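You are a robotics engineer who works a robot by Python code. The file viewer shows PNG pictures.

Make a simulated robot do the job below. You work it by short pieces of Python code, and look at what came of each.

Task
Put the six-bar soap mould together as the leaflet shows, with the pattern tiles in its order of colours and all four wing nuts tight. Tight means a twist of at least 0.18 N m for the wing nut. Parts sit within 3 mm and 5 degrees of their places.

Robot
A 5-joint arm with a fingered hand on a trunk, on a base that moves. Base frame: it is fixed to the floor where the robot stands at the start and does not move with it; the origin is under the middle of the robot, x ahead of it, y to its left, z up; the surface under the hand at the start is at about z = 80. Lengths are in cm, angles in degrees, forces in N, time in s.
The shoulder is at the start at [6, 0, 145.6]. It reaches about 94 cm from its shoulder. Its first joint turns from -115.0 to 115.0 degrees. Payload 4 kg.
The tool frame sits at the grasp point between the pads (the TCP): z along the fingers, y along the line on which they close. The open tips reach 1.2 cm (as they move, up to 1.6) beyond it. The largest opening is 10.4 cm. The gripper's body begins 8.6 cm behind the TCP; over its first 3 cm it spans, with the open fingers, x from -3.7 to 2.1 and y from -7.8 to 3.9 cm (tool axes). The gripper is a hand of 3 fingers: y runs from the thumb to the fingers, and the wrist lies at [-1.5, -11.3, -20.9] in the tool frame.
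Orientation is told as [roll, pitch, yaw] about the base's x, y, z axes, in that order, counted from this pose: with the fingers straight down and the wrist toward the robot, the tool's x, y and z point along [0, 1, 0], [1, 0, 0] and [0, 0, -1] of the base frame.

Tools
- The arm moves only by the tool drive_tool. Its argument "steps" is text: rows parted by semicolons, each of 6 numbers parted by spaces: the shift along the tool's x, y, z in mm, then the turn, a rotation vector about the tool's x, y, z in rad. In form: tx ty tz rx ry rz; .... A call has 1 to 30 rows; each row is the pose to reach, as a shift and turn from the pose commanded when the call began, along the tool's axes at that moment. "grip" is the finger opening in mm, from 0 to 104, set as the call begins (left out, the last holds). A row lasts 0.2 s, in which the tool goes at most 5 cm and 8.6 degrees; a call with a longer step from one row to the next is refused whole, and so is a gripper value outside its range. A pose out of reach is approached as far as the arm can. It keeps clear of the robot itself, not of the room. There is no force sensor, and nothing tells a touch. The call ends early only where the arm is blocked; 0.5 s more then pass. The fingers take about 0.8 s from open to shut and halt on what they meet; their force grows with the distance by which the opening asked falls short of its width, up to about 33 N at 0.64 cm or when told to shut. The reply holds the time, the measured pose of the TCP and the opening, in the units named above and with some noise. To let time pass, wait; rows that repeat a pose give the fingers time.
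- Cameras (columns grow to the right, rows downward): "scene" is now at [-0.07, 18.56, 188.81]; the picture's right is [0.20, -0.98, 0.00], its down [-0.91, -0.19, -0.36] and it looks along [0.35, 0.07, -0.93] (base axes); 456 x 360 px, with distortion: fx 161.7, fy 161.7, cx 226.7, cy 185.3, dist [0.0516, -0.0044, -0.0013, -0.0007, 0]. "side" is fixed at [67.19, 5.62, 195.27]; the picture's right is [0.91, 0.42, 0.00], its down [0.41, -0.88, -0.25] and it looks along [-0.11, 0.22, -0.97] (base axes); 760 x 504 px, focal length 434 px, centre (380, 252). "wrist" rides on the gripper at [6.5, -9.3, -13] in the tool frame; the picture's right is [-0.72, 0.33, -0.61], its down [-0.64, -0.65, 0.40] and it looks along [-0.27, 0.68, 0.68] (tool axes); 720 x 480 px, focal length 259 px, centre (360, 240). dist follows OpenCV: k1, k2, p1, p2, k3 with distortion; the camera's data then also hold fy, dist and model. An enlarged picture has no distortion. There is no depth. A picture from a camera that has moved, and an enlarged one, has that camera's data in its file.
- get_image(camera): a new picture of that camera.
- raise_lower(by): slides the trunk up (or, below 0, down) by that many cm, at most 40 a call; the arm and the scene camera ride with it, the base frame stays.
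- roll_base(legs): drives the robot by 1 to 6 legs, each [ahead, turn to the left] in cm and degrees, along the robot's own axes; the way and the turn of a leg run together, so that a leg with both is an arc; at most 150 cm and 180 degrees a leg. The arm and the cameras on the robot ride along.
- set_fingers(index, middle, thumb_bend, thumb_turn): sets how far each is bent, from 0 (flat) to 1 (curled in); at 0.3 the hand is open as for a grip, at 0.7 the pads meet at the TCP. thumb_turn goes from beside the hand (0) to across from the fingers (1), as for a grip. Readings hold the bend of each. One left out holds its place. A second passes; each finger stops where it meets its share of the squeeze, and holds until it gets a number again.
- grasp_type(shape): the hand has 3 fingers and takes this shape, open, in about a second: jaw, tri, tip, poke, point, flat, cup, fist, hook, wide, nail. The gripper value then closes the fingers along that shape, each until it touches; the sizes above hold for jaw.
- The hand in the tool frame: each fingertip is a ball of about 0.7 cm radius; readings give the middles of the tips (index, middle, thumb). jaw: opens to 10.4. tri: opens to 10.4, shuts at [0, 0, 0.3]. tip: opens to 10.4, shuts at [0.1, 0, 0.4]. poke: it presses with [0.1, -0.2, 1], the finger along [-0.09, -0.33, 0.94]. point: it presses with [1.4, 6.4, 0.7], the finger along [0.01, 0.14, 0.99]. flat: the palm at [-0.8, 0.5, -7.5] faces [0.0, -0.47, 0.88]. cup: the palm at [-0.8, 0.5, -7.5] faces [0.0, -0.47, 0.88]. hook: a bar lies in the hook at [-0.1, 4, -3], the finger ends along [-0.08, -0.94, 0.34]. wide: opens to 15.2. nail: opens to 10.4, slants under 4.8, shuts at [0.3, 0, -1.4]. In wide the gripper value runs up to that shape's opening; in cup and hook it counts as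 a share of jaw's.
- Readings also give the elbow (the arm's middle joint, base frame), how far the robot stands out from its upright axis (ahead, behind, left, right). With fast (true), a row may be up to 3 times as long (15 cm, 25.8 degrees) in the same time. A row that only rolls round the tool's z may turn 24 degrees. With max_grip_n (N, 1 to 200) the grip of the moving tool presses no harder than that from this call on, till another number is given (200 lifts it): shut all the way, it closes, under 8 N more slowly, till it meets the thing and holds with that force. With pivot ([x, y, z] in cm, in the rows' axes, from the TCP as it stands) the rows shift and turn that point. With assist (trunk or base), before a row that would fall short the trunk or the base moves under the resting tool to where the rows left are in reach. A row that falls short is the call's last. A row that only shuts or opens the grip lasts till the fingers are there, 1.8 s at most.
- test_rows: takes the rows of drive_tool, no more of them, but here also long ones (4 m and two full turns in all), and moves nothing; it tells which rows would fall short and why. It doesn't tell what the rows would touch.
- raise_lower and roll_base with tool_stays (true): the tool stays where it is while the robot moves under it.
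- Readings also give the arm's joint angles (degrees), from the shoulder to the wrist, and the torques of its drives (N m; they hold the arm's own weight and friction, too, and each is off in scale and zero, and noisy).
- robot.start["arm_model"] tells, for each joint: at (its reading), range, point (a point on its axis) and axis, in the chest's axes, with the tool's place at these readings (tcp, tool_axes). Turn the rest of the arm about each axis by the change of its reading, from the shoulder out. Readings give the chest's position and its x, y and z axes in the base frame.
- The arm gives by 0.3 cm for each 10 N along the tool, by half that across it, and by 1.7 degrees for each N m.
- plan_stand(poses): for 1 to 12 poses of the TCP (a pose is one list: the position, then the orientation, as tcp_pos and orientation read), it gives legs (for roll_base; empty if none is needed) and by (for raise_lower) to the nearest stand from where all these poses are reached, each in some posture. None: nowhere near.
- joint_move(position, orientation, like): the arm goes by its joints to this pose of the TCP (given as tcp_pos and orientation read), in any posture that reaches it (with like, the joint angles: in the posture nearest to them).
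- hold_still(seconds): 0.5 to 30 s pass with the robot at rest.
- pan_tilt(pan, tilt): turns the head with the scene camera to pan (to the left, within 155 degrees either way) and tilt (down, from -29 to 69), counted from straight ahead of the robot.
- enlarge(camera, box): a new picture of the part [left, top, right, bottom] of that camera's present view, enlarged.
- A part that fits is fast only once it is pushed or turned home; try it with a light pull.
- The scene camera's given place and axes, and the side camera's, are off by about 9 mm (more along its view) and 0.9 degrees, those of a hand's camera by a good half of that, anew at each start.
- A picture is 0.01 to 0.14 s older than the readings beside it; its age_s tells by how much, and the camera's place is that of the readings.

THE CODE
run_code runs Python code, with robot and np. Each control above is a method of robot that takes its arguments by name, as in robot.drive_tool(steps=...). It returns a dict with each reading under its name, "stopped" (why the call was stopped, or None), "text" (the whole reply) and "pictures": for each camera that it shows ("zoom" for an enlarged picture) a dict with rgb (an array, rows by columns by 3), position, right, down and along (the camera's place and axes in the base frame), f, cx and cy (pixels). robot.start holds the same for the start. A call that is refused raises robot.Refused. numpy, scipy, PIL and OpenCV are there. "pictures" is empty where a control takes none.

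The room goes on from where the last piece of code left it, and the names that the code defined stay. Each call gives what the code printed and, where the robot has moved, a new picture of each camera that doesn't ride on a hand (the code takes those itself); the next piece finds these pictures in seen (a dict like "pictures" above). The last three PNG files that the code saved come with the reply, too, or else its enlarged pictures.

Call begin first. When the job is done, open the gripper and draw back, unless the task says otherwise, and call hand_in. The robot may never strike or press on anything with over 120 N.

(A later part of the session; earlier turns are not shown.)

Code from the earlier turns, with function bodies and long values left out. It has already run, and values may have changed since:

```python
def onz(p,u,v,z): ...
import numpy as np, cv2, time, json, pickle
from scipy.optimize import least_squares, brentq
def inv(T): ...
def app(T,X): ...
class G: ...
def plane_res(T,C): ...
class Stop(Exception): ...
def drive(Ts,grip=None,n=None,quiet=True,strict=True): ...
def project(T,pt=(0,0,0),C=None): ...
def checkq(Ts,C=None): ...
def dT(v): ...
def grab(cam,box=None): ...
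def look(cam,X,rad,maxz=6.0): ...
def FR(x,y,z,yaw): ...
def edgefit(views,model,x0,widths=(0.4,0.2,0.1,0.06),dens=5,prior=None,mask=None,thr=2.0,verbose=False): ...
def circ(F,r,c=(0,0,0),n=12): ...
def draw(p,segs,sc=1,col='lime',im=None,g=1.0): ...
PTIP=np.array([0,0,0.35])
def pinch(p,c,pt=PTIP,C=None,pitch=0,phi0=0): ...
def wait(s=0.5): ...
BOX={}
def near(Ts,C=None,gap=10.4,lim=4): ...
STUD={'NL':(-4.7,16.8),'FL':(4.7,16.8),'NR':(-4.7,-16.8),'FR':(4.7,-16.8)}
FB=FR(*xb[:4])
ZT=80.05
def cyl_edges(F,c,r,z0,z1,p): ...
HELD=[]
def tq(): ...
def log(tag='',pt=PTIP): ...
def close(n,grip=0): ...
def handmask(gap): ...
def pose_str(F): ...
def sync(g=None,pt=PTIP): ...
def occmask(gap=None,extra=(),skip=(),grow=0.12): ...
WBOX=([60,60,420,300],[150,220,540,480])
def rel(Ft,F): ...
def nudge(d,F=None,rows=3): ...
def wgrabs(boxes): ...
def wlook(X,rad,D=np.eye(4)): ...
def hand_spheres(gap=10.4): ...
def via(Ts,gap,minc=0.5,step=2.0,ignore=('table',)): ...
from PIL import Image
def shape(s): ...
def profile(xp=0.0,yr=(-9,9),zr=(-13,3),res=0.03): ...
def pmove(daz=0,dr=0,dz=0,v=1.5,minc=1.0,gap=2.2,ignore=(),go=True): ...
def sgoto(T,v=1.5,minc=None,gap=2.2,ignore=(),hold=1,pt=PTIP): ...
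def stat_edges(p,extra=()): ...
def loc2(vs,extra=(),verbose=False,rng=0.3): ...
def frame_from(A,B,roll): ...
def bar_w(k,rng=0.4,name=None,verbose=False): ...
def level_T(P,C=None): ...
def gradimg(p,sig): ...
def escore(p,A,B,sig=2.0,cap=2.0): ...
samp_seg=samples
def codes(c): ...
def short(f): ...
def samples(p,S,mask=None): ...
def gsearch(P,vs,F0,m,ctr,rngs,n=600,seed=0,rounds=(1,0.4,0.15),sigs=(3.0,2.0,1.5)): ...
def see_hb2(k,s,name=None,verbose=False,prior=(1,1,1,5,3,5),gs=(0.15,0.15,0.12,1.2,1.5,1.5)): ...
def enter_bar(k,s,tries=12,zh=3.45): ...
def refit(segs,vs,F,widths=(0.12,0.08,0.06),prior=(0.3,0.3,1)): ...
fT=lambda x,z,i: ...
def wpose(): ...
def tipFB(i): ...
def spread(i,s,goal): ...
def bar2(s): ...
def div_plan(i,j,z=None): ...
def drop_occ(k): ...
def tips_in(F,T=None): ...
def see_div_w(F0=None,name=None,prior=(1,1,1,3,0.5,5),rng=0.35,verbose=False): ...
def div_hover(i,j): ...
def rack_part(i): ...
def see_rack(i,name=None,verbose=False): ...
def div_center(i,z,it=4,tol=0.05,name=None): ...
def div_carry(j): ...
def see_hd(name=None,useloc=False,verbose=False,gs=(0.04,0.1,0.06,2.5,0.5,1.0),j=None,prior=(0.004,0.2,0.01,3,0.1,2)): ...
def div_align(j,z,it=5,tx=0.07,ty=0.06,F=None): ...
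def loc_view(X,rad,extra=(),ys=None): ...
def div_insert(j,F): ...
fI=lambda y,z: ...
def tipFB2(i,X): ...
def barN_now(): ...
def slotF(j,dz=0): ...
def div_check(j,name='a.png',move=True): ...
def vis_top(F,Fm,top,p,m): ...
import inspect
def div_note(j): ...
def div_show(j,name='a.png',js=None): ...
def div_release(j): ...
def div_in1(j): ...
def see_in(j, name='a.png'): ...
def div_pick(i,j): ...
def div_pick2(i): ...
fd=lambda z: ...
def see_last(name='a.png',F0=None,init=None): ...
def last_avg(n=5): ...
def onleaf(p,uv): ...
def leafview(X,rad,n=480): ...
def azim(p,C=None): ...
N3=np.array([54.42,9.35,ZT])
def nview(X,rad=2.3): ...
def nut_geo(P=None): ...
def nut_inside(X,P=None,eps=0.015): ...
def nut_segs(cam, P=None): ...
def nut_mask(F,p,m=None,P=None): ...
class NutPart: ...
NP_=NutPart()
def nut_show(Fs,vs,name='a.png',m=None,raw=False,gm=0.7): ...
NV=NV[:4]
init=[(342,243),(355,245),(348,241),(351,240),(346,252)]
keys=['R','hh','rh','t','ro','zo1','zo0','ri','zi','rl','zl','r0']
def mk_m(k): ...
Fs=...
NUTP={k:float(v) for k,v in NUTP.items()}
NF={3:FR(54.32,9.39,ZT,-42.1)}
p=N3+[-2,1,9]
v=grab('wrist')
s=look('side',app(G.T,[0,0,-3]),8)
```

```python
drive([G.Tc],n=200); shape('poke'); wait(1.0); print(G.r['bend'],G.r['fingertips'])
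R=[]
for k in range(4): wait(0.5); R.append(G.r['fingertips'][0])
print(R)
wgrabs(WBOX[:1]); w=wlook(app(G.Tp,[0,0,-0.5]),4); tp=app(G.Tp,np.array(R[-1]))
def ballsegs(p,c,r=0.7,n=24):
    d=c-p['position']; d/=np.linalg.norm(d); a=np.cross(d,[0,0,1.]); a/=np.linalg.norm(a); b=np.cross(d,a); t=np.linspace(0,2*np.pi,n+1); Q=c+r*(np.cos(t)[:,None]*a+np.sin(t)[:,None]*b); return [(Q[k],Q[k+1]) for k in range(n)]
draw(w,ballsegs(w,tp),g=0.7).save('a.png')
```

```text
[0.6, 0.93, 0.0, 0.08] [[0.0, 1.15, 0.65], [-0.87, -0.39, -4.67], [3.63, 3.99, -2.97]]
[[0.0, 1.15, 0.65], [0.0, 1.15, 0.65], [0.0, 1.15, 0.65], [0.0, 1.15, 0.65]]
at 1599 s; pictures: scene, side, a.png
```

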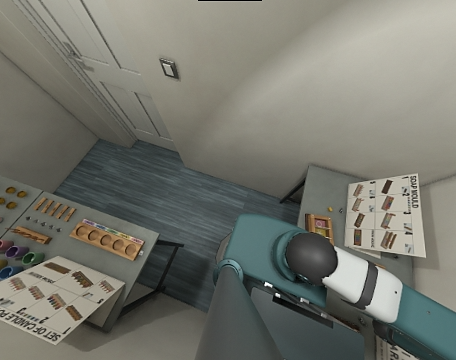

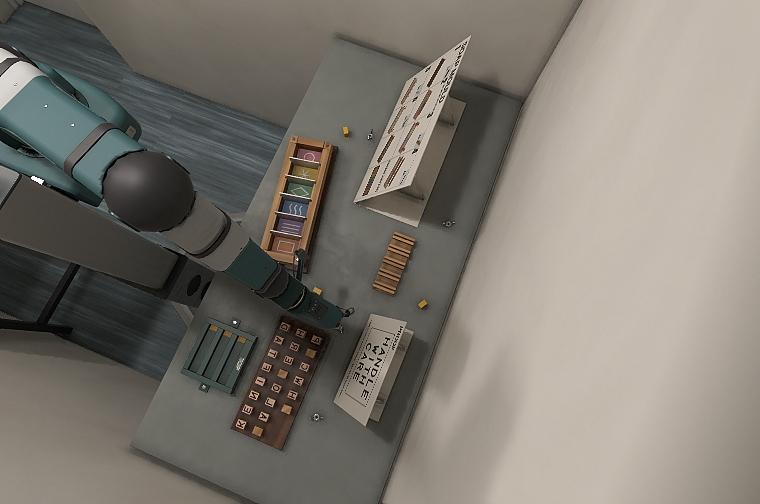

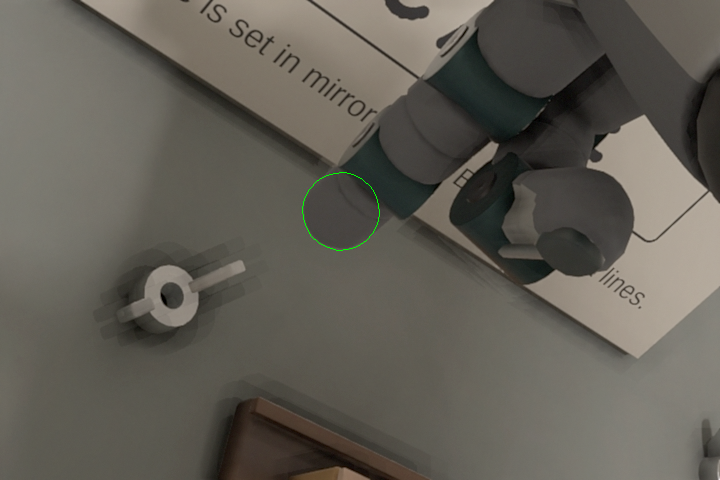

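```python
def e2(a): return np.array([np.cos(np.radians(a)),np.sin(np.radians(a)),0.])
def yaw_of(F): return np.degrees(np.arctan2(F[1,0],F[0,0]))
def finger_mask(T):
    tp=np.array(G.r['fingertips']); C=[];R=[]
    if G.shape=='poke':
        for k in np.arange(0,6,0.4): C.append(tp[0]+k*np.array([0.08,0.42,-0.9])); R.append(0.76+0.07*k)
        C+=[tp[1],tp[1]+[0,1,1.8],tp[1]+[0,2.5,1.0],tp[2]]; R+=[1.0,1.3,1.3,1.0]
    else:
        for k in np.arange(0,6,0.4):
            C.append(tp[0]+k*np.array([0.08,0.45,-0.89])); R.append(0.76+0.07*k)
            C.append(tp[2]+k*np.array([0.0,-0.45,-0.89])); R.append(0.76+0.12*k)
    C=app(T,np.array(C)); R=np.array(R)
    def m(p,W,uv):
        o=p['position']; d=W-o; L=np.linalg.norm(d,axis=1); d/=L[:,None]; c=C-o; t=d@c.T
        dist=np.sqrt(np.maximum((c**2).sum(1)[None]-t**2,0)); hit=(dist<R[None])&(t-np.sqrt(np.maximum(R[None]**2-dist**2,0))<L[:,None]+0.05)
        h,w_=p['rgb'].shape[:2]
        return ~hit.any(1)&(uv[:,0]>3)&(uv[:,0]<w_-3)&(uv[:,1]>3)&(uv[:,1]<h-3)
    return m
def nut_fit(F0,w,m,gs,prior,n=300,verbose=False):
    F=gsearch(NP_,[w],F0,m,(0,0,1.0),gs,n=n,sigs=(4.0,2.5,1.5)) if gs is not None else F0
    Cc=FR(0,0,1.0,0); ax=[k for k in range(6) if prior[k]>0]
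    for it in range(2):
        S=nut_segs(app(inv(F),w['position']))[nut_mask(F,w,m)]
        def mk(x):
            y=np.zeros(6); y[ax]=x; return F@Cc@dT(y)@inv(Cc)
        x=edgefit([w],lambda x,p:(lambda Fx:[(app(Fx,a),app(Fx,b)) for a,b in S])(mk(x)),np.zeros(len(ax)),widths=(0.07,0.04) if it==0 else (0.035,),dens=14,prior=[prior[k] for k in ax],thr=1.0,verbose=verbose and it==1)
        F=mk(x)
    A,B=samp_seg(NP_.vis(F,w,m),0.06); t,n_=escore(w,A,B,1.5); G.score=t/max(len(A),1)
    return F
def see_nut(F0,name='a.png',gs=(0.3,0.3,0,0,0,10),prior=(1,1,0,0,0,10),rad=2.6,n=300):
    wgrabs(WBOX[:1]); w=wlook(app(F0,[0,0,0.9]),rad); m=finger_mask(G.Tp); G.w=w
    F=nut_fit(F0,w,m,gs,prior,n)
    if name: nut_show(F,[w],name,m,raw=True)
    print('  nut',pose_str(F),'sc %.2f'%G.score); return F
def pokeT(p,dc=0,pitch=0):
    return pinch(p,azim(p)+dc,pt=np.array(G.r['fingertips'][0]),pitch=pitch)
PK=np.array(G.r['fingertips'][0]); c=NF[3][:3,3]; a0=138-48
p0=c+1.7*e2(a0); sgoto(pokeT(p0+[0,0,3.6]),v=2,minc=0.5,gap=0.5,pt=PK,hold=2); sync(pt=PK); NF[3]=see_nut(NF[3]); c=NF[3][:3,3]
print(np.round(app(G.Tp,PK)-c,2))
```

```text
sgoto {'nut3': 1.5, 'hub3': 2.3}
  nut pos [54.27  9.41 80.05] rpy [  0.    0.  -42.2] sc 1.88
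[-0.3   1.72  3.69]
at 1601 s; pictures: scene, side, a.png
```

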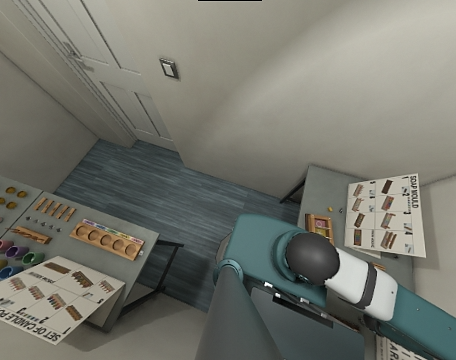

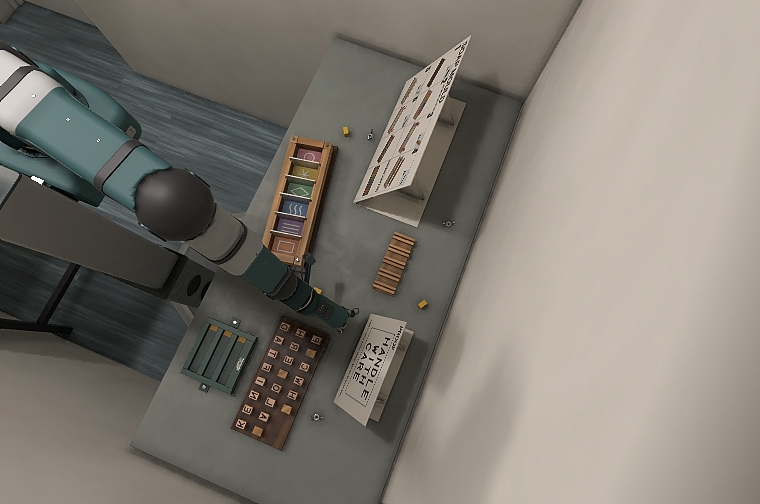

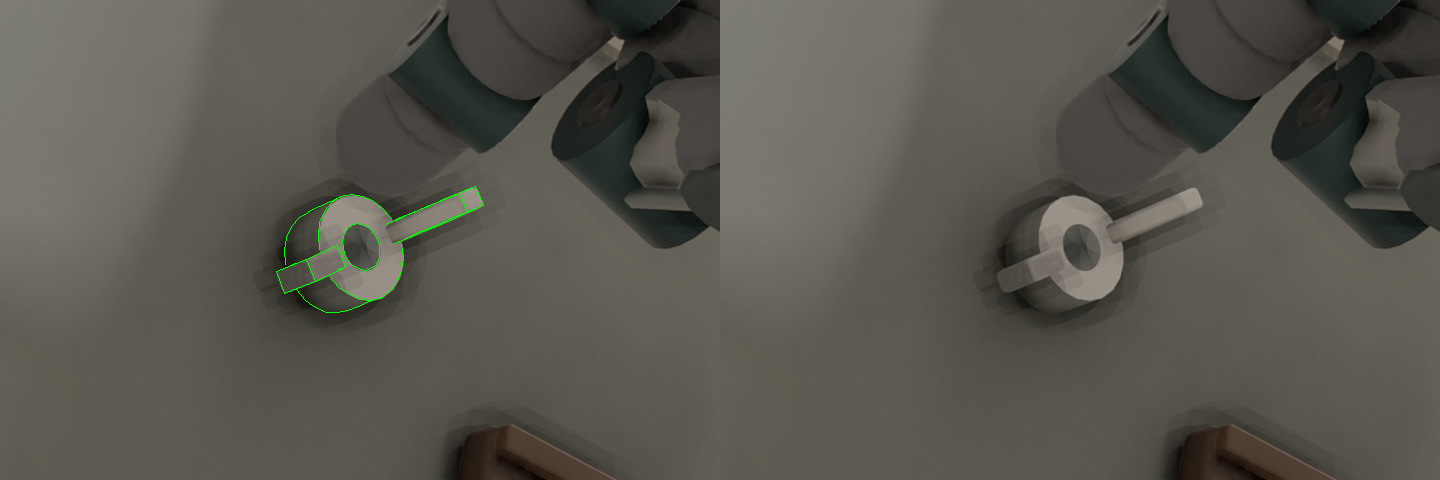

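```python
def tip_path(pts,T0=None):
    # the index tip goes through these points; the hand keeps its lean
    T0=G.Tc if T0 is None else T0; out=[]
    for p in pts:
        T=T0.copy(); T[:3,3]+=p-app(T0,PK); T0=project(T,PK); out.append(T0)
    checkq(out); return out
off=app(G.Tc,PK)-app(G.Tp,PK); print(off)
pts=[c+off+1.7*e2(88)+[0,0,z] for z in (3.4,2.9,2.4,1.9,1.5,1.3,1.3)]+[c+off+1.7*e2(a)+[0,0,1.3] for a in np.linspace(88,150,9)]
Ts=tip_path(pts); print(near(Ts,gap=0.5,lim=3)); drive(Ts+Ts[-1:]*2); log('swept',PK)
pts=[c+off+1.7*e2(140)+[0,0,1.3],c+off+1.7*e2(132)+[0,0,1.5]]+[c+off+1.7*e2(130)+[0,0,z] for z in (2.2,3.2,4.2,4.2)]
drive(tip_path(pts)); NF[3]=see_nut(NF[3]@FR(0,0,0,40),gs=(0.4,0.4,0,0,0,20),n=600)
```

```text
[ 0.17 -0.07 -0.02]
{'type': 2.0, 'nut3': -0.7, 'hub3': -0.0, 'table': 0.8}
swept pt [52.96 10.37 81.3 ] err [-0.02  0.18 -0.03] [-0.06 -0.09  0.29] gap 0.0 tq [ -1.48 -14.7   -2.29  -0.4    0.13] tips [ 0.    1.15  0.65 -0.87 -0.39 -4.67  3.62  3.89 -2.99]
  nut pos [53.99  9.23 80.05] rpy [  0.    0.  -19.8] sc 1.96
at 1607 s; pictures: scene, side, a.png
```

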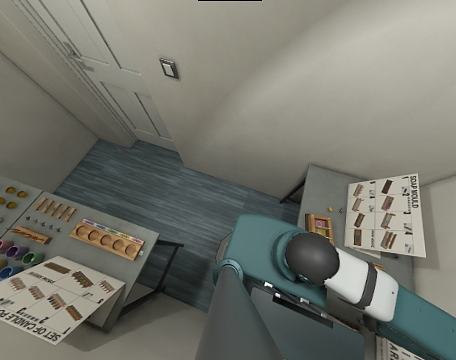

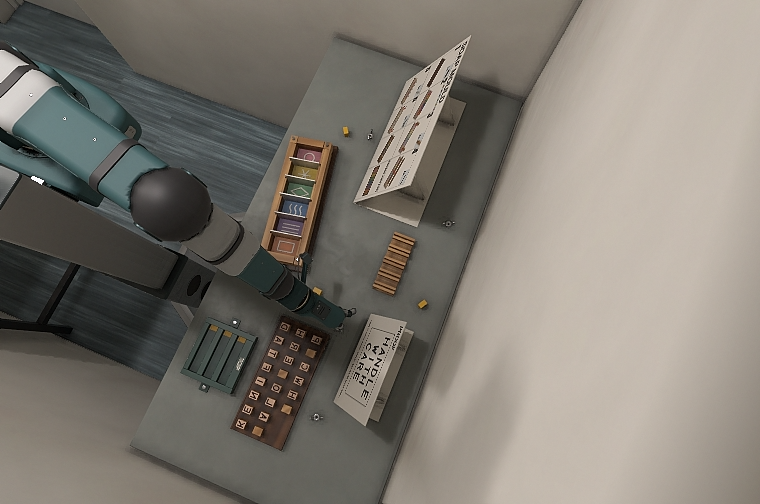

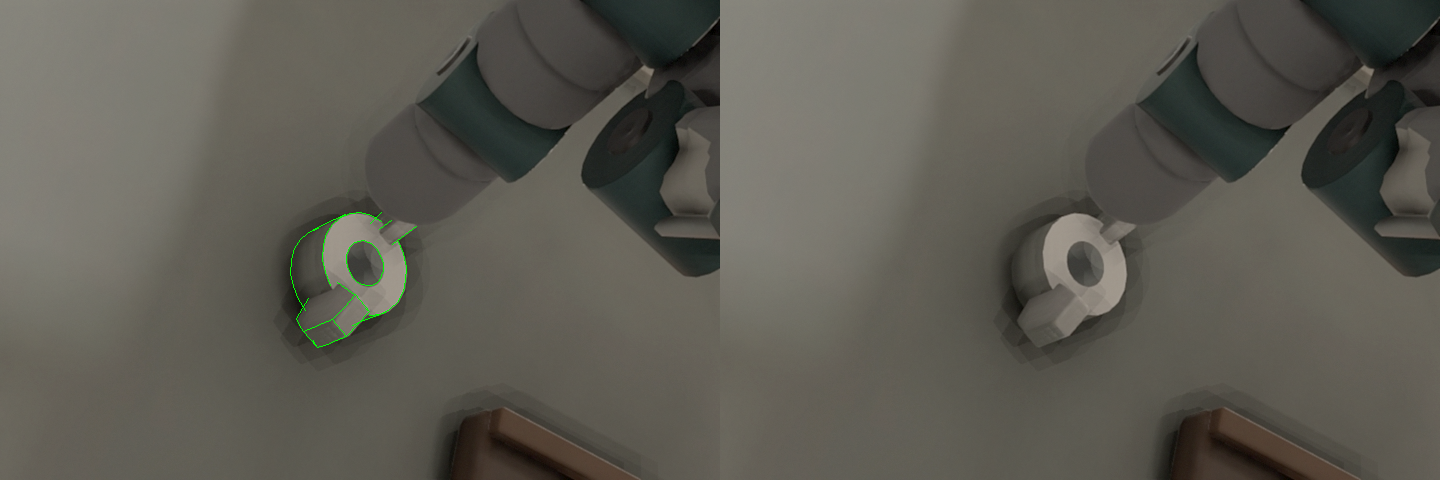

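```python
def table_turn(k,wing,delta,minc=0.8):
    # push the wing that points to 'wing' (deg) round by delta (deg, + is anticlockwise)
    global PK
    PK=np.array(G.r['fingertips'][0]); s=np.sign(delta); c=NF[k][:3,3]; off=app(G.Tc,PK)-app(G.Tp,PK); off[2]=0
    a0=wing-s*50; a1=wing-s*31+delta*1.45; p0=c+off+1.7*e2(a0); z0=app(G.Tc,PK)[2]-ZT
    pts=[app(G.Tc,PK)*(1-t)+t*(p0+[0,0,z0]) for t in (0.3,0.7,1,1)]+[p0+[0,0,z] for z in (3.4,2.8,2.2,1.7,1.3,1.3)]
    n=int(abs(a1-a0)/8)+2; aa=np.linspace(a0,a1,n)
    sh=lambda a: 0.004*max(0,abs(a-a0)-19)*e2(a+s*110)
    pts+=[c+off+sh(a)+1.7*e2(a)+[0,0,1.3] for a in aa]; pts+=pts[-1:]*2; c2=c+off+sh(a1)
    pts+=[c2+1.75*e2(a1-s*9)+[0,0,1.3],c2+1.8*e2(a1-s*16)+[0,0,1.5]]+[c2+1.8*e2(a1-s*18)+[0,0,z] for z in (2.2,3.2,4.6,4.6)]
    Ts=tip_path(pts); nr=near(Ts,gap=0.5,lim=3); print(nr)
    if min([v for kk,v in nr.items() if kk not in ('table','nut%d'%k,'hub%d'%k)]+[9])<minc: raise Stop('tight')
    drive(Ts); F=FR(*(sh(a1)*1.5),0)@NF[k]@FR(0,0,0,delta); NF[k]=see_nut(F,gs=(0.5,0.5,0,0,0,20),n=700); return NF[k]
F=table_turn(3,160,20)
```

```text
{'type': 1.5, 'nut3': -0.3, 'letters': 2.7, 'hub3': 0.2, 'table': 0.9}
  nut pos [53.89  8.81 80.05] rpy [0.  0.  2.7] sc 1.90
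at 1612 s; pictures: scene, side, a.png
```

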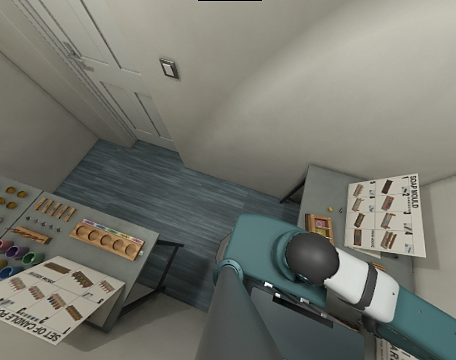

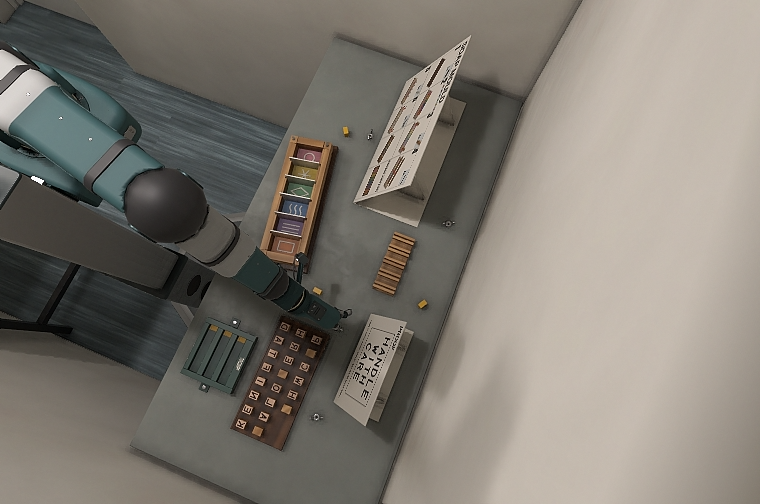

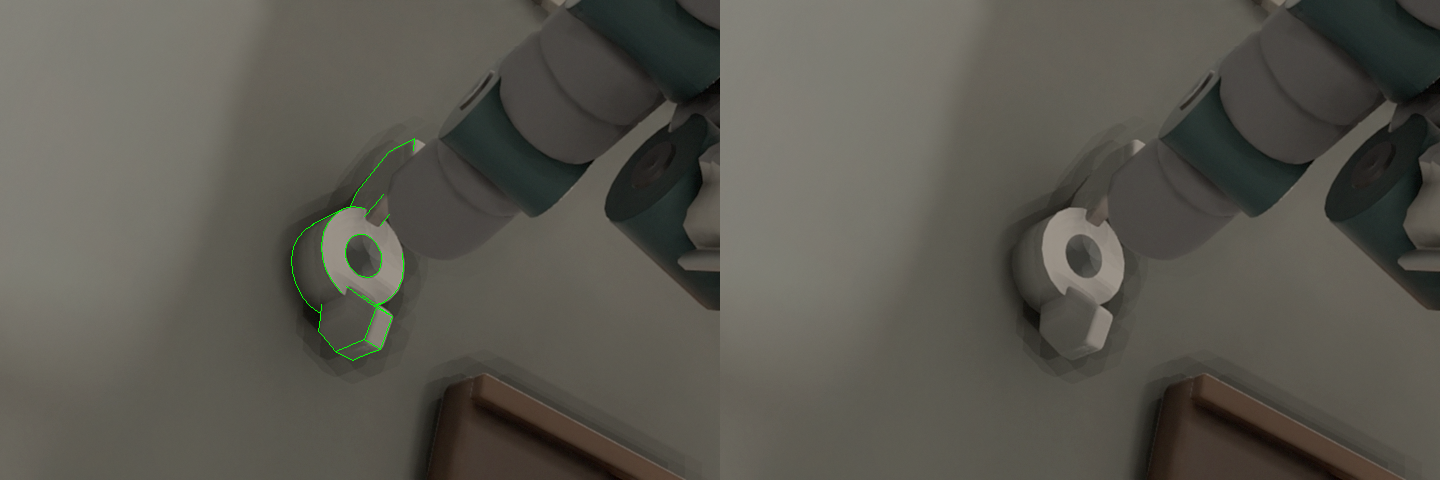

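```python
def nut_box(k):
    F=NF[k]; BOX['nut%d'%k]=(F,[-1.7,-0.15,0],[1.7,0.15,1.8]); BOX['hub%d'%k]=(F,[-0.75,-0.75,0],[0.75,0.75,0.8])
nut_box(3)
pmove(dz=5,minc=0.5,gap=0.5); shape('tip'); drive([G.Tc]*3,grip=44,n=20); wait(0.5); print(G.r['fingertips'])
HN=1.36
def nut_center(k,z,it=5,tol=0.05,name='a.png'):
    for n_ in range(it):
        F=see_nut(NF[k],name,gs=(0.25,0.25,0,0,0,3),prior=(1,1,0.01,0,0,10),n=150); NF[k]=F
        t=tips_in(F); c=(t[0]+t[1])/2; dyaw=np.degrees(np.arctan2(t[0,1]-t[1,1],t[0,0]-t[1,0])); print('  tips',t.tolist(),'yaw',round(dyaw,2))
        if abs(c[1])<tol and abs(c[0])<0.1 and abs(c[2]-z)<0.1 and abs(dyaw)<1.0: return F,True
        if n_==it-1: break
        d=F[:3,:3]@(np.array([0,0,z])-c); d=d*np.where(np.abs(d)>0.3,0.95,0.7)
        p=app(G.Tc,PTIP)+d; cy=np.degrees(np.arctan2(G.Tc[1,1],G.Tc[0,1]))-(dyaw*0.7 if abs(dyaw)>0.6 else 0)
        T=pinch(p,cy)
        if np.linalg.norm(d)>0.8: sgoto(T,v=0.8,hold=2)
        else: drive([T]*3)
    return F,False
sgoto(pinch(app(NF[3],[0,0,3.4]),yaw_of(NF[3])),v=2,minc=0.5,gap=4.4,hold=2); sync()
F,ok=nut_center(3,3.0,it=3,tol=0.1); print(near([pinch(app(NF[3],[0,0,HN]),yaw_of(NF[3]))],gap=4.4,lim=3))
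```

```text
pmove {'nut3': 2.7, 'letters': 3.6, 'hub3': 3.8}
[[0.01, 2.95, 0.45], [-0.87, -0.39, -4.67], [0.02, -2.86, 0.31]]
sgoto {'type': 2.6, 'nut3': 1.3, 'hub3': 2.6, 'table': 2.6}
  nut pos [53.78  8.83 80.06] rpy [0. 0. 3.] sc 1.94
  tips [[2.96, -0.01, 3.57], [-2.85, 0.07, 3.68]] yaw -0.79
  nut pos [53.83  8.78 80.05] rpy [0.  0.  2.8] sc 1.95
  tips [[3.02, 0.01, 2.86], [-2.79, -0.01, 2.99]] yaw 0.2
  nut pos [53.78  8.84 80.02] rpy [0.  0.  2.6] sc 1.94
  tips [[2.96, 0.02, 2.74], [-2.85, -0.03, 2.85]] yaw 0.49
{'proof': 2.6, 'type': 1.8, 'nut3': 0.4, 'hub3': 1.4, 'table': 0.6}
at 1621 s; pictures: scene, side, a.png
```

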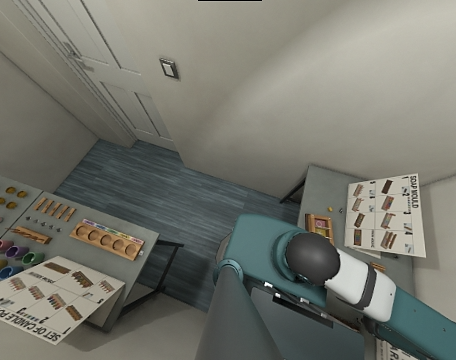

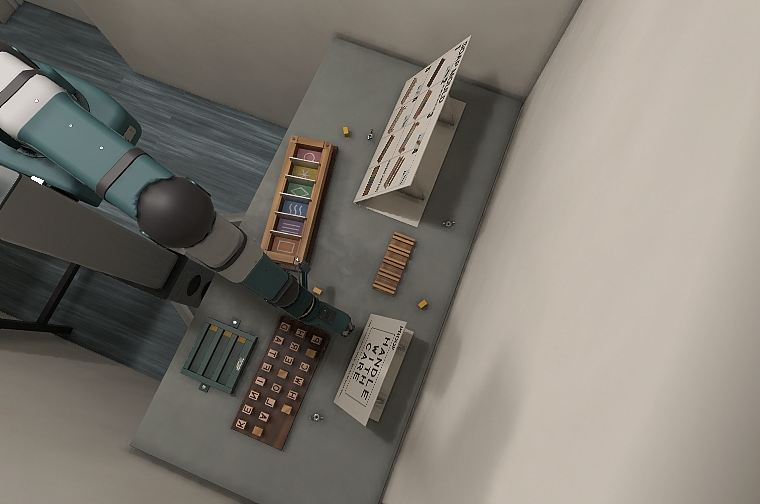

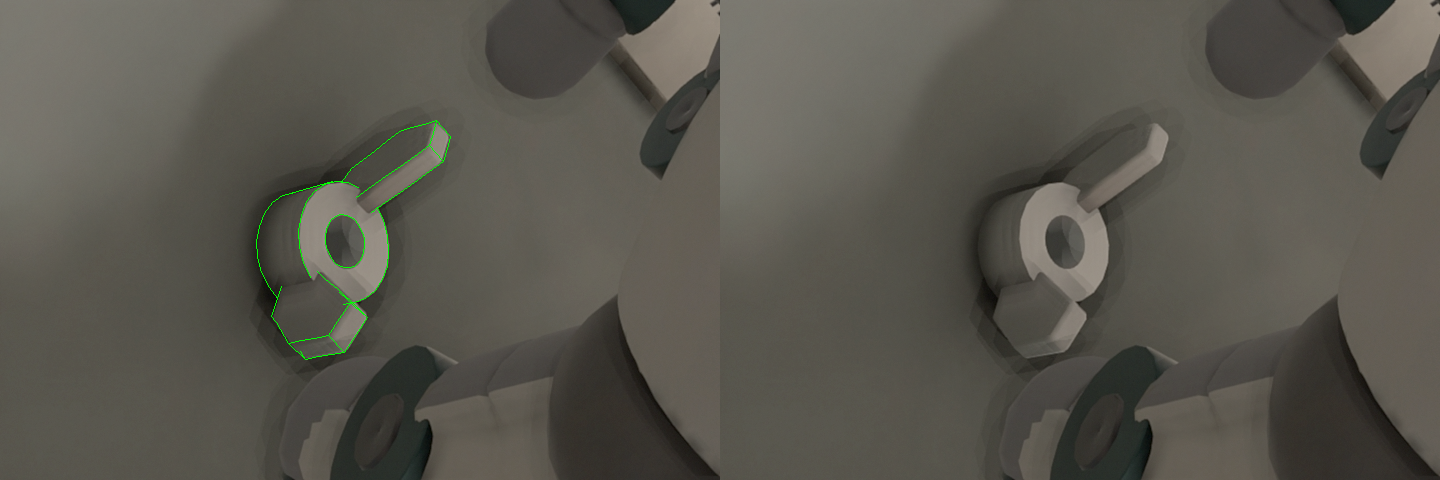

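```python
NF[3][2,3]=ZT
F,ok=nut_center(3,HN,it=6)
if not ok: raise Stop('not centred')
G.H0=inv(G.Tp)@F; close(4); log('closed')
def see_hn(name='a.png',D=None,gs=(0.15,0.15,0.1,10,5,4),n=400,fresh=True):
    if fresh: wgrabs(WBOX[:1])
    D=np.eye(4) if D is None else D; T=D@G.Tp; F0=T@G.H0; w=wlook(app(F0,[0,0,0.7]),2.6,D); m=finger_mask(T); G.w=w
    F=nut_fit(F0,w,m,gs,(0.3,0.3,0.3,10,10,10),n); G.H=inv(T)@F; G.Tv=T
    if name: nut_show(F,[w],name,m,raw=True)
    print('  in hand',pose_str(F),'tips',tips_in(F,T).tolist(),'sc %.2f'%G.score); return F
F=see_hn(gs=(0.2,0.2,0.05,3,3,4)); G.H0=G.H.copy()
```

```text
nut pos [53.78  8.85 80.02] rpy [0.  0.  2.6] sc 1.93
  tips [[2.97, 0.03, 2.74], [-2.84, -0.03, 2.85]] yaw 0.59
  nut pos [53.73  8.86 80.  ] rpy [0.  0.  2.5] sc 1.97
  tips [[3.0, 0.0, 1.39], [-2.81, -0.04, 1.51]] yaw 0.39
closed pt [53.94  8.74 81.56] err [ 0.16  0.01 -0.01] [0.05 0.   0.12] gap 3.24 tq [ -1.25 -14.95  -2.8   -0.48   0.05] tips [ 0.06  2.34  0.31 -0.86 -0.31 -5.51 -0.04 -2.2   0.33]
  in hand pos [53.77  8.81 79.97] rpy [-0.5  0.8  1.9] tips [[2.33, 0.13, 1.58], [-2.21, -0.08, 1.5]] sc 1.94
at 1625 s; pictures: scene, side, a.png
```

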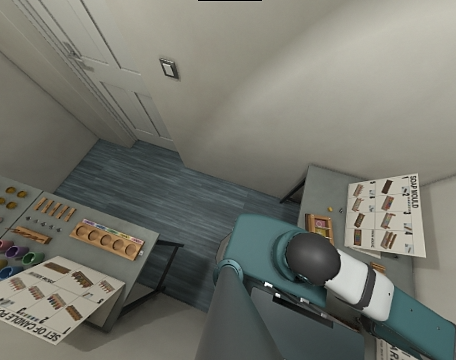

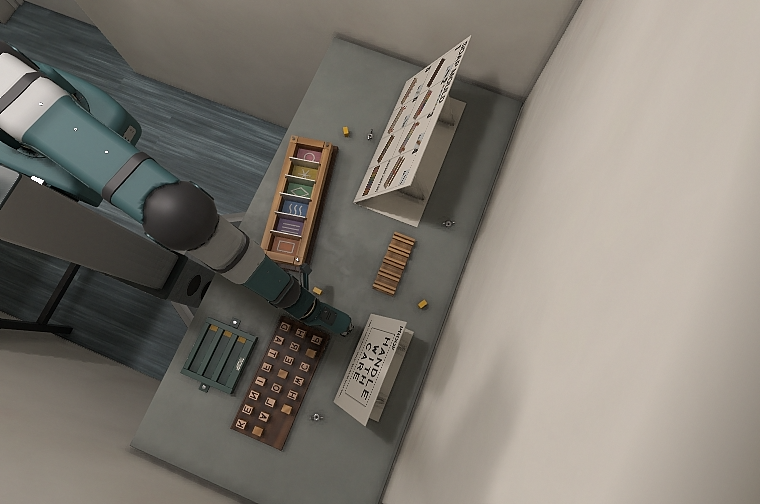

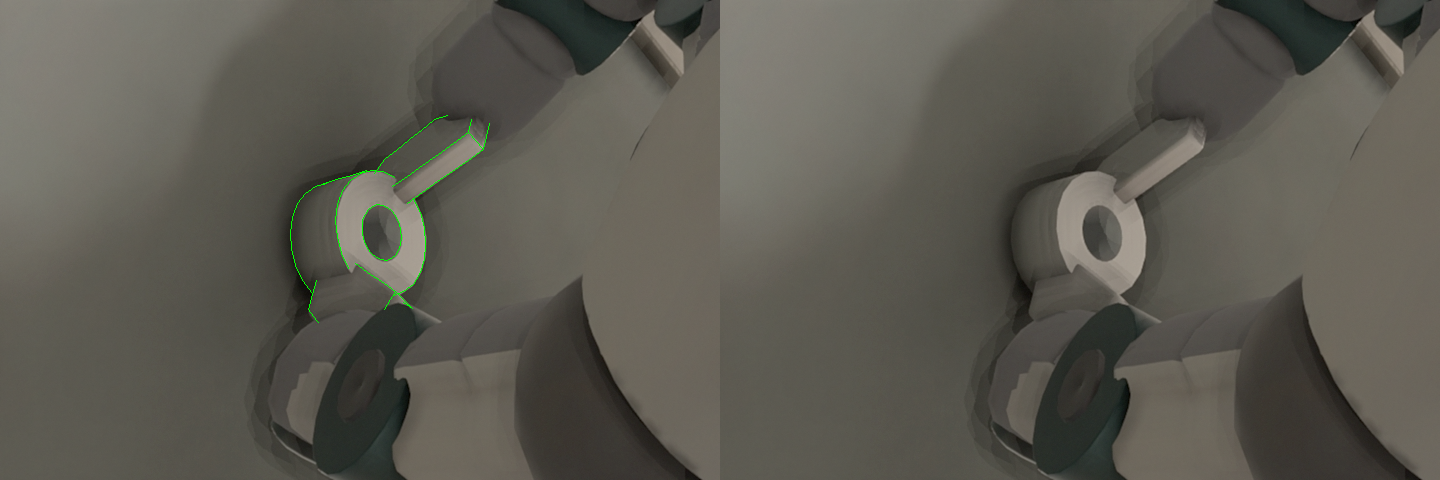

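```python
BOX.pop('nut3'); BOX.pop('hub3')
pmove(dz=2,v=0.6,minc=-1,gap=3.3); wait(0.5); F=see_hn(); G.H0=G.H.copy(); log('lifted')
```

```text
pmove {'proof': 3.2, 'type': 1.7, 'letters': 3.0, 'table': 0.9}
  in hand pos [53.7   8.69 82.08] rpy [-0.5  0.8  2. ] tips [[2.31, 0.14, 1.61], [-2.23, -0.06, 1.53]] sc 1.83
lifted pt [53.82  8.79 83.55] err [ 0.04  0.06 -0.02] [0.05 0.   0.12] gap 3.24 tq [ -1.19 -14.33  -2.21  -0.49   0.09] tips [ 0.06  2.34  0.31 -0.86 -0.31 -5.51 -0.04 -2.2   0.33]
at 1627 s; pictures: scene, side, a.png
```

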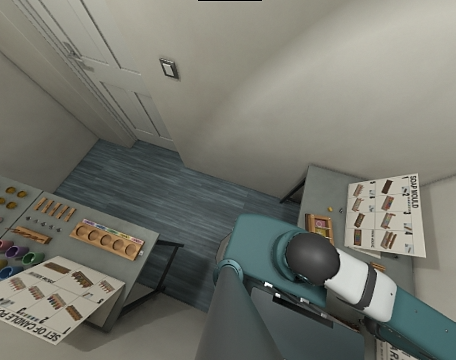

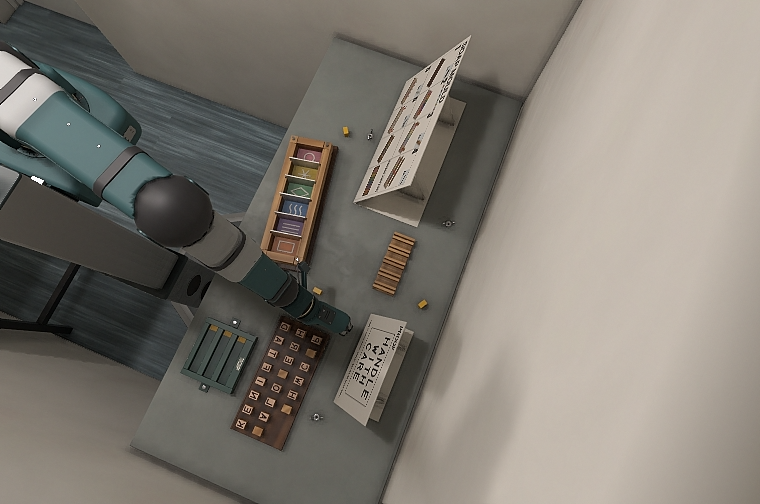

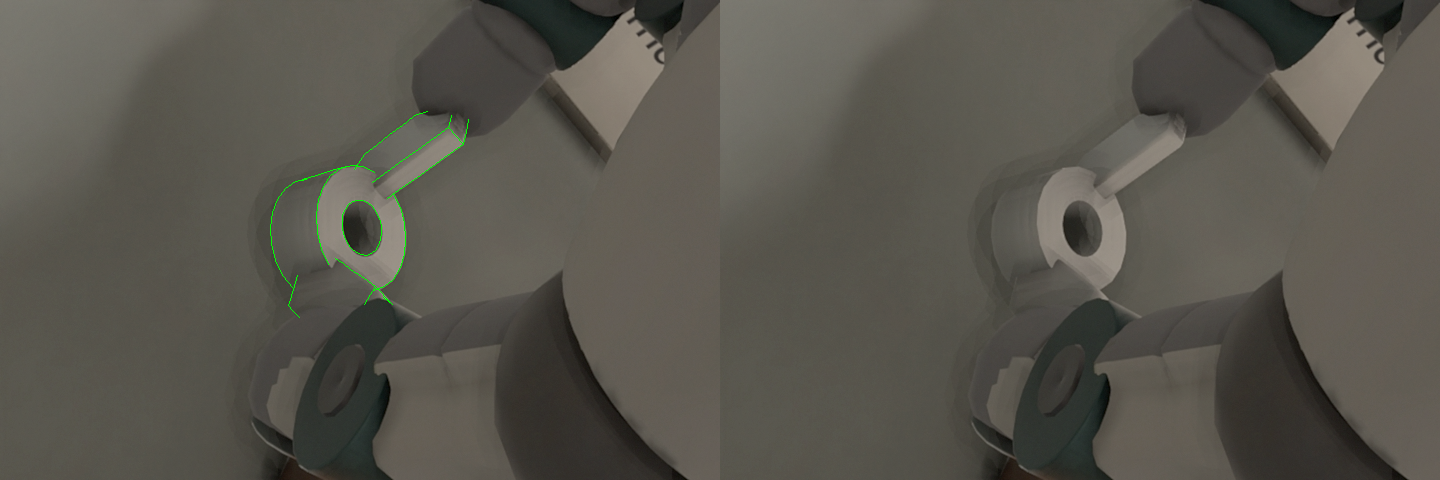

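```python
ZS=4.95
def studF(s,z=0,yaw=0): return FB@FR(STUD[s][0],STUD[s][1],z,yaw)
def upright(p,H=None):
    # tool pose that holds the nut upright at p; its yaw follows from the arm
    H=G.H if H is None else H
    f=lambda y: plane_res(FR(*p,y)@inv(H),G.C)
    y0=azim(p); y=brentq(f,y0-60,y0+60); return FR(*p,y)@inv(H)
HELD[:]=[(app(G.H,[0,0,0.4]),0.85)]
pmove(dz=8,v=1.5,minc=0.5,gap=3.3)
T=upright(app(studF('FR',ZS+3),[0,0,0])); print(pose_str(T@G.H))
sgoto(T,v=2,minc=1.0,gap=3.3); sync(); sgoto(upright(app(studF('FR',ZS+1.2),[0,0,0])),v=1,minc=0.3,gap=3.3,hold=2)
def stud_segs(s,p,z0=3.65):
    F=studF(s); S=cyl_edges(F,np.zeros(2),0.3,z0,ZS-0.1,p); return S+circ(F,0.21,(0,0,ZS))
def loc_stud(s,verbose=False):
    wgrabs(WBOX[:1]); x,y=STUD[s]; sy=np.sign(y); sx=np.sign(x)
    vs=[wlook(app(FB,[x*0.6,y-sy*1.0,3]),5.5),wlook(app(FB,[0,y-sy*7,2.5]),7)]
    D=loc2(vs,(),verbose); G.Tv=D@G.Tp; G.vs=vs; G.D=D; return D
D=loc_stud('FR',True); print(pose_str(D@G.Tp),pose_str(G.Tp))
F=see_hn(None,D,fresh=False); print(rel(studF('FR',ZS),F))
w=G.w; v=wlook(app(studF('FR',3),[-2,2,0]),6,D)
Image.fromarray(np.hstack([np.array(draw(w,stud_segs('FR',w)+stat_edges(w),col='cyan',im=draw(w,NP_.vis(F,w,finger_mask(G.Tv)),g=0.7))),np.array(draw(v,stat_edges(v),col='cyan',g=0.7))])).save('a.png')
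```

```text
pmove {'type': 1.8, 'letters': 3.0, 'table': 1.7}
pos [37.7  19.79 90.01] rpy [ 0.   0.  13.6]
sgoto {'studFR': 2.2}
sgoto {'studFR': 0.4, 'endR': 2.1, 'barF': 2.0}
n 640 med 0.0108 inl 0.97
pos [37.67 19.93 90.  ] rpy [179.    9.6 105. ] pos [37.56 19.99 90.12] rpy [179.2   9.7 104.9]
  in hand pos [37.71 19.88 88.14] rpy [ 0.3  0.  13.7] tips [[2.32, 0.13, 1.6], [-2.22, -0.08, 1.51]] sc 1.91
(array([0.03, 0.08, 1.13]), array([ 0.31,  0.04, -0.21]))
at 1634 s; pictures: scene, side, a.png
```

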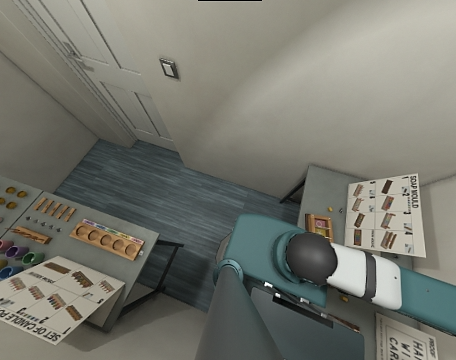

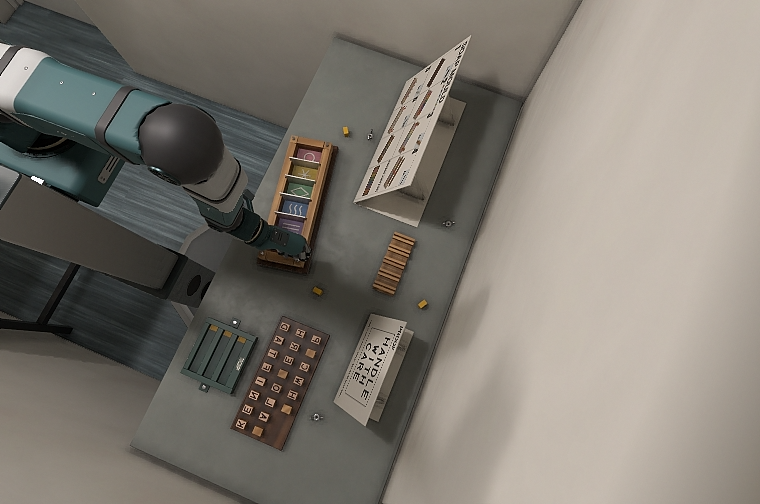

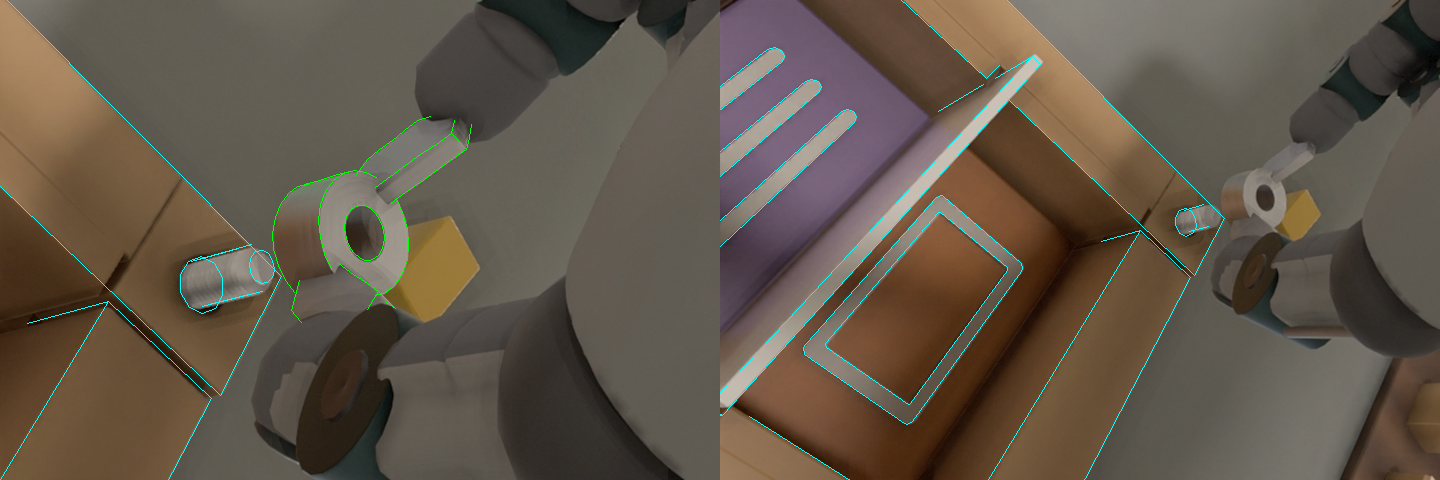

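```python
def fit_stud(s,w):
    F=studF(s); S=[(app(inv(F),a),app(inv(F),b)) for a,b in stud_segs(s,w,3.9)]
    x=edgefit([w],lambda x,p:[(app(F@FR(x[0],x[1],0,0),a),app(F@FR(x[0],x[1],0,0),b)) for a,b in S],np.zeros(2),widths=(0.07,0.04),dens=20,prior=(0.3,0.3),thr=1.0); return x
print('stud offset',fit_stud('FR',G.w))
def see_on(s,name='a.png',gs=(0.08,0.08,0.08,4,3,3),n=200):
    D=loc_stud(s); F=see_hn(None,D,gs=gs,n=n,fresh=False); G.H0=G.H.copy(); w=G.w
    p=app(inv(studF(s,ZS)),F[:3,3]); ax=FB[:3,:3].T@F[:3,2]; G.rel=p; G.tilt=np.degrees(ax[:2])
    print('   rel',np.round(p,3),'tilt',np.round(G.tilt,1),'yaw %.1f'%yaw_of(F),'tool z %.2f'%app(inv(studF(s,ZS))@G.Tv,PTIP)[2])
    if name: Image.fromarray(np.hstack([np.array(draw(w,stud_segs(s,w),col='cyan',im=draw(w,NP_.vis(F,w,finger_mask(G.Tv)),g=0.7))),np.array(draw(w,[],g=0.7))])).save(name)
    return F
def nut_align(s,z,it=7,tol=0.04,F=None):
    for n_ in range(it):
        if F is None or n_>0: F=see_on(s)
        p=app(inv(studF(s,ZS)),F[:3,3])
        if np.hypot(p[0],p[1])<tol and abs(p[2]-z)<0.1: return F,True
        if n_==it-1: break
        d=np.array([0,0,z])-p; d*=np.where(np.abs(d)>0.25,0.9,0.75); nudge(d)
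    return F,False
F,ok=nut_align('FR',0.3,F=F); print(ok)
```

```text
stud offset [-0.02 -0.01]
  in hand pos [37.64 19.81 87.5 ] rpy [ 0.2 -0.  13.8] tips [[2.33, 0.12, 1.58], [-2.21, -0.08, 1.5]] sc 1.92
   rel [-0.05  0.04  0.49] tilt [-0.  -0.2] yaw 13.8 tool z 2.00
  in hand pos [37.74 19.76 87.43] rpy [ 0.   0.7 15.9] tips [[2.32, 0.08, 1.61], [-2.25, -0.02, 1.44]] sc 1.92
   rel [ 0.03 -0.04  0.41] tilt [0.7 0. ] yaw 15.9 tool z 1.92
  in hand pos [37.66 19.73 87.28] rpy [ 0.   0.7 16. ] tips [[2.33, 0.07, 1.6], [-2.24, -0.02, 1.43]] sc 1.92
   rel [-0.05 -0.05  0.27] tilt [ 0.7 -0. ] yaw 16.0 tool z 1.77
  in hand pos [37.66 19.81 87.24] rpy [ 0.4  0.1 13.7] tips [[2.31, 0.11, 1.62], [-2.18, 0.01, 1.53]] sc 1.94
   rel [-0.03  0.03  0.23] tilt [ 0.1 -0.4] yaw 13.7 tool z 1.77
True
at 1637 s; pictures: scene, side, a.png
```

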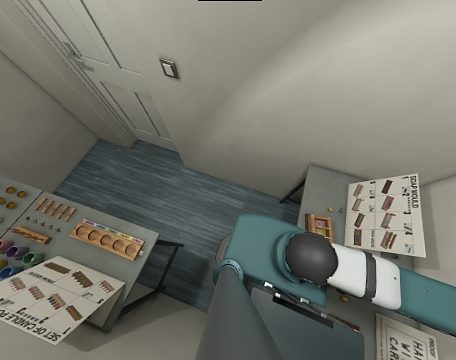

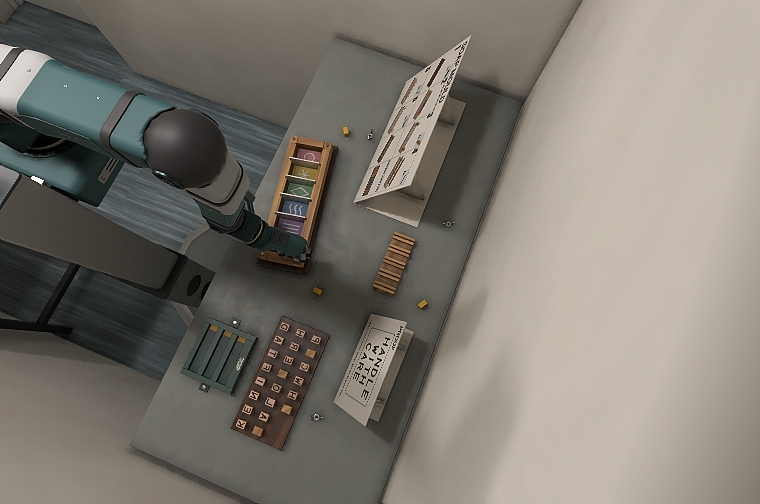

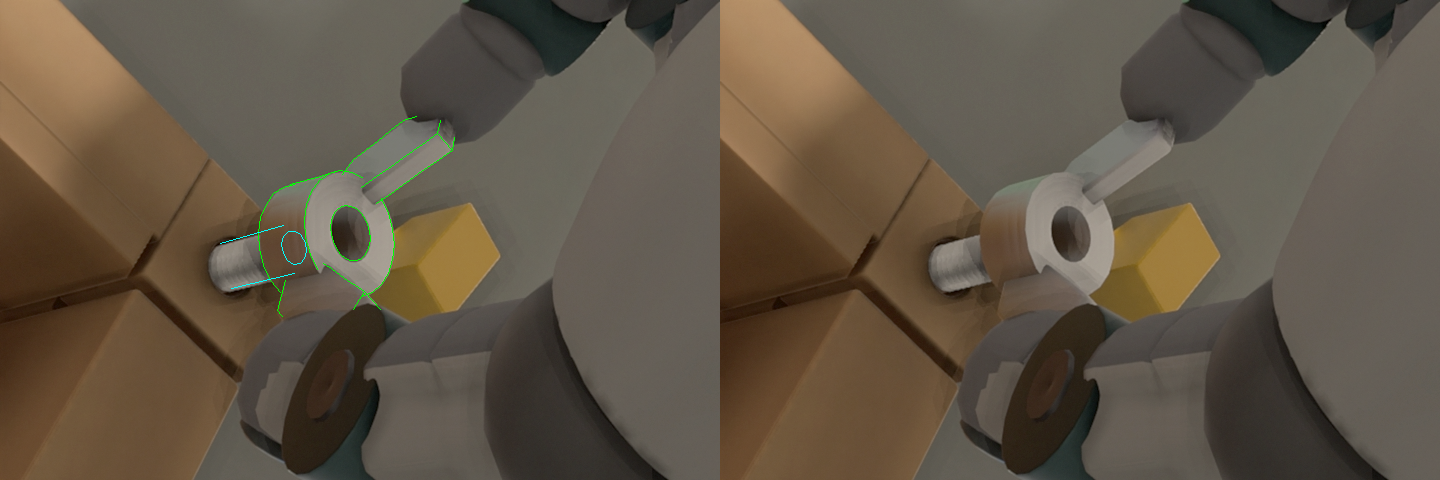

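```python
def tqavg(n=4):
    R=[]
    for k in range(n): grab('wrist',WBOX[0]); R.append(tq())
    return np.mean(R,0)
t0=tqavg(); print(t0)
for k in range(5):
    nudge([-G.rel[0]*0.5 if G.rel[2]>0.05 else 0,-G.rel[1]*0.5 if G.rel[2]>0.05 else 0,-0.11]); F=see_on('FR'); t=tqavg()-t0; print('   tq',np.round(t,2))
    if t[3]>0.2 or np.abs(G.tilt).max()>4: break
```

```text
[ -1.38 -12.06   0.14  -0.37   0.02]
  in hand pos [37.67 19.82 87.13] rpy [ 0.5  0.1 13.8] tips [[2.31, 0.1, 1.61], [-2.17, 0.01, 1.52]] sc 1.92
   rel [-0.02  0.04  0.12] tilt [ 0.1 -0.5] yaw 13.8 tool z 1.65
   tq [-0.43  0.04  0.19 -0.09  0.11]
  in hand pos [37.67 19.83 87.03] rpy [ 0.4  0.1 13.7] tips [[2.32, 0.1, 1.6], [-2.17, -0.0, 1.51]] sc 1.92
   rel [-0.02  0.05  0.02] tilt [ 0.1 -0.4] yaw 13.7 tool z 1.54
   tq [-0.08  0.22 -0.19 -0.14  0.04]
  in hand pos [37.66 19.88 87.02] rpy [ 0.5  0.1 13.7] tips [[2.32, 0.1, 1.6], [-2.17, -0.0, 1.51]] sc 1.92
   rel [-0.02  0.09  0.01] tilt [ 0.1 -0.5] yaw 13.7 tool z 1.53
   tq [-0.22  0.36 -0.2  -0.05  0.01]
  in hand pos [37.69 19.83 86.98] rpy [ 0.2  0.5 15.2] tips [[2.32, 0.08, 1.59], [-2.12, -0.15, 1.48]] sc 1.92
   rel [ 0.    0.04 -0.04] tilt [ 0.5 -0.2] yaw 15.2 tool z 1.46
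   tq [-0.16  0.4  -0.21 -0.05 -0.01]
  in hand pos [37.71 19.75 86.86] rpy [ 0.2  0.6 14.9] tips [[2.32, 0.08, 1.6], [-2.22, 0.06, 1.48]] sc 1.93
   rel [ 0.   -0.04 -0.15] tilt [ 0.6 -0.2] yaw 14.9 tool z 1.35
   tq [ 0.04 -0.24 -0.1  -0.08  0.05]
at 1641 s; pictures: scene, side, a.png
```

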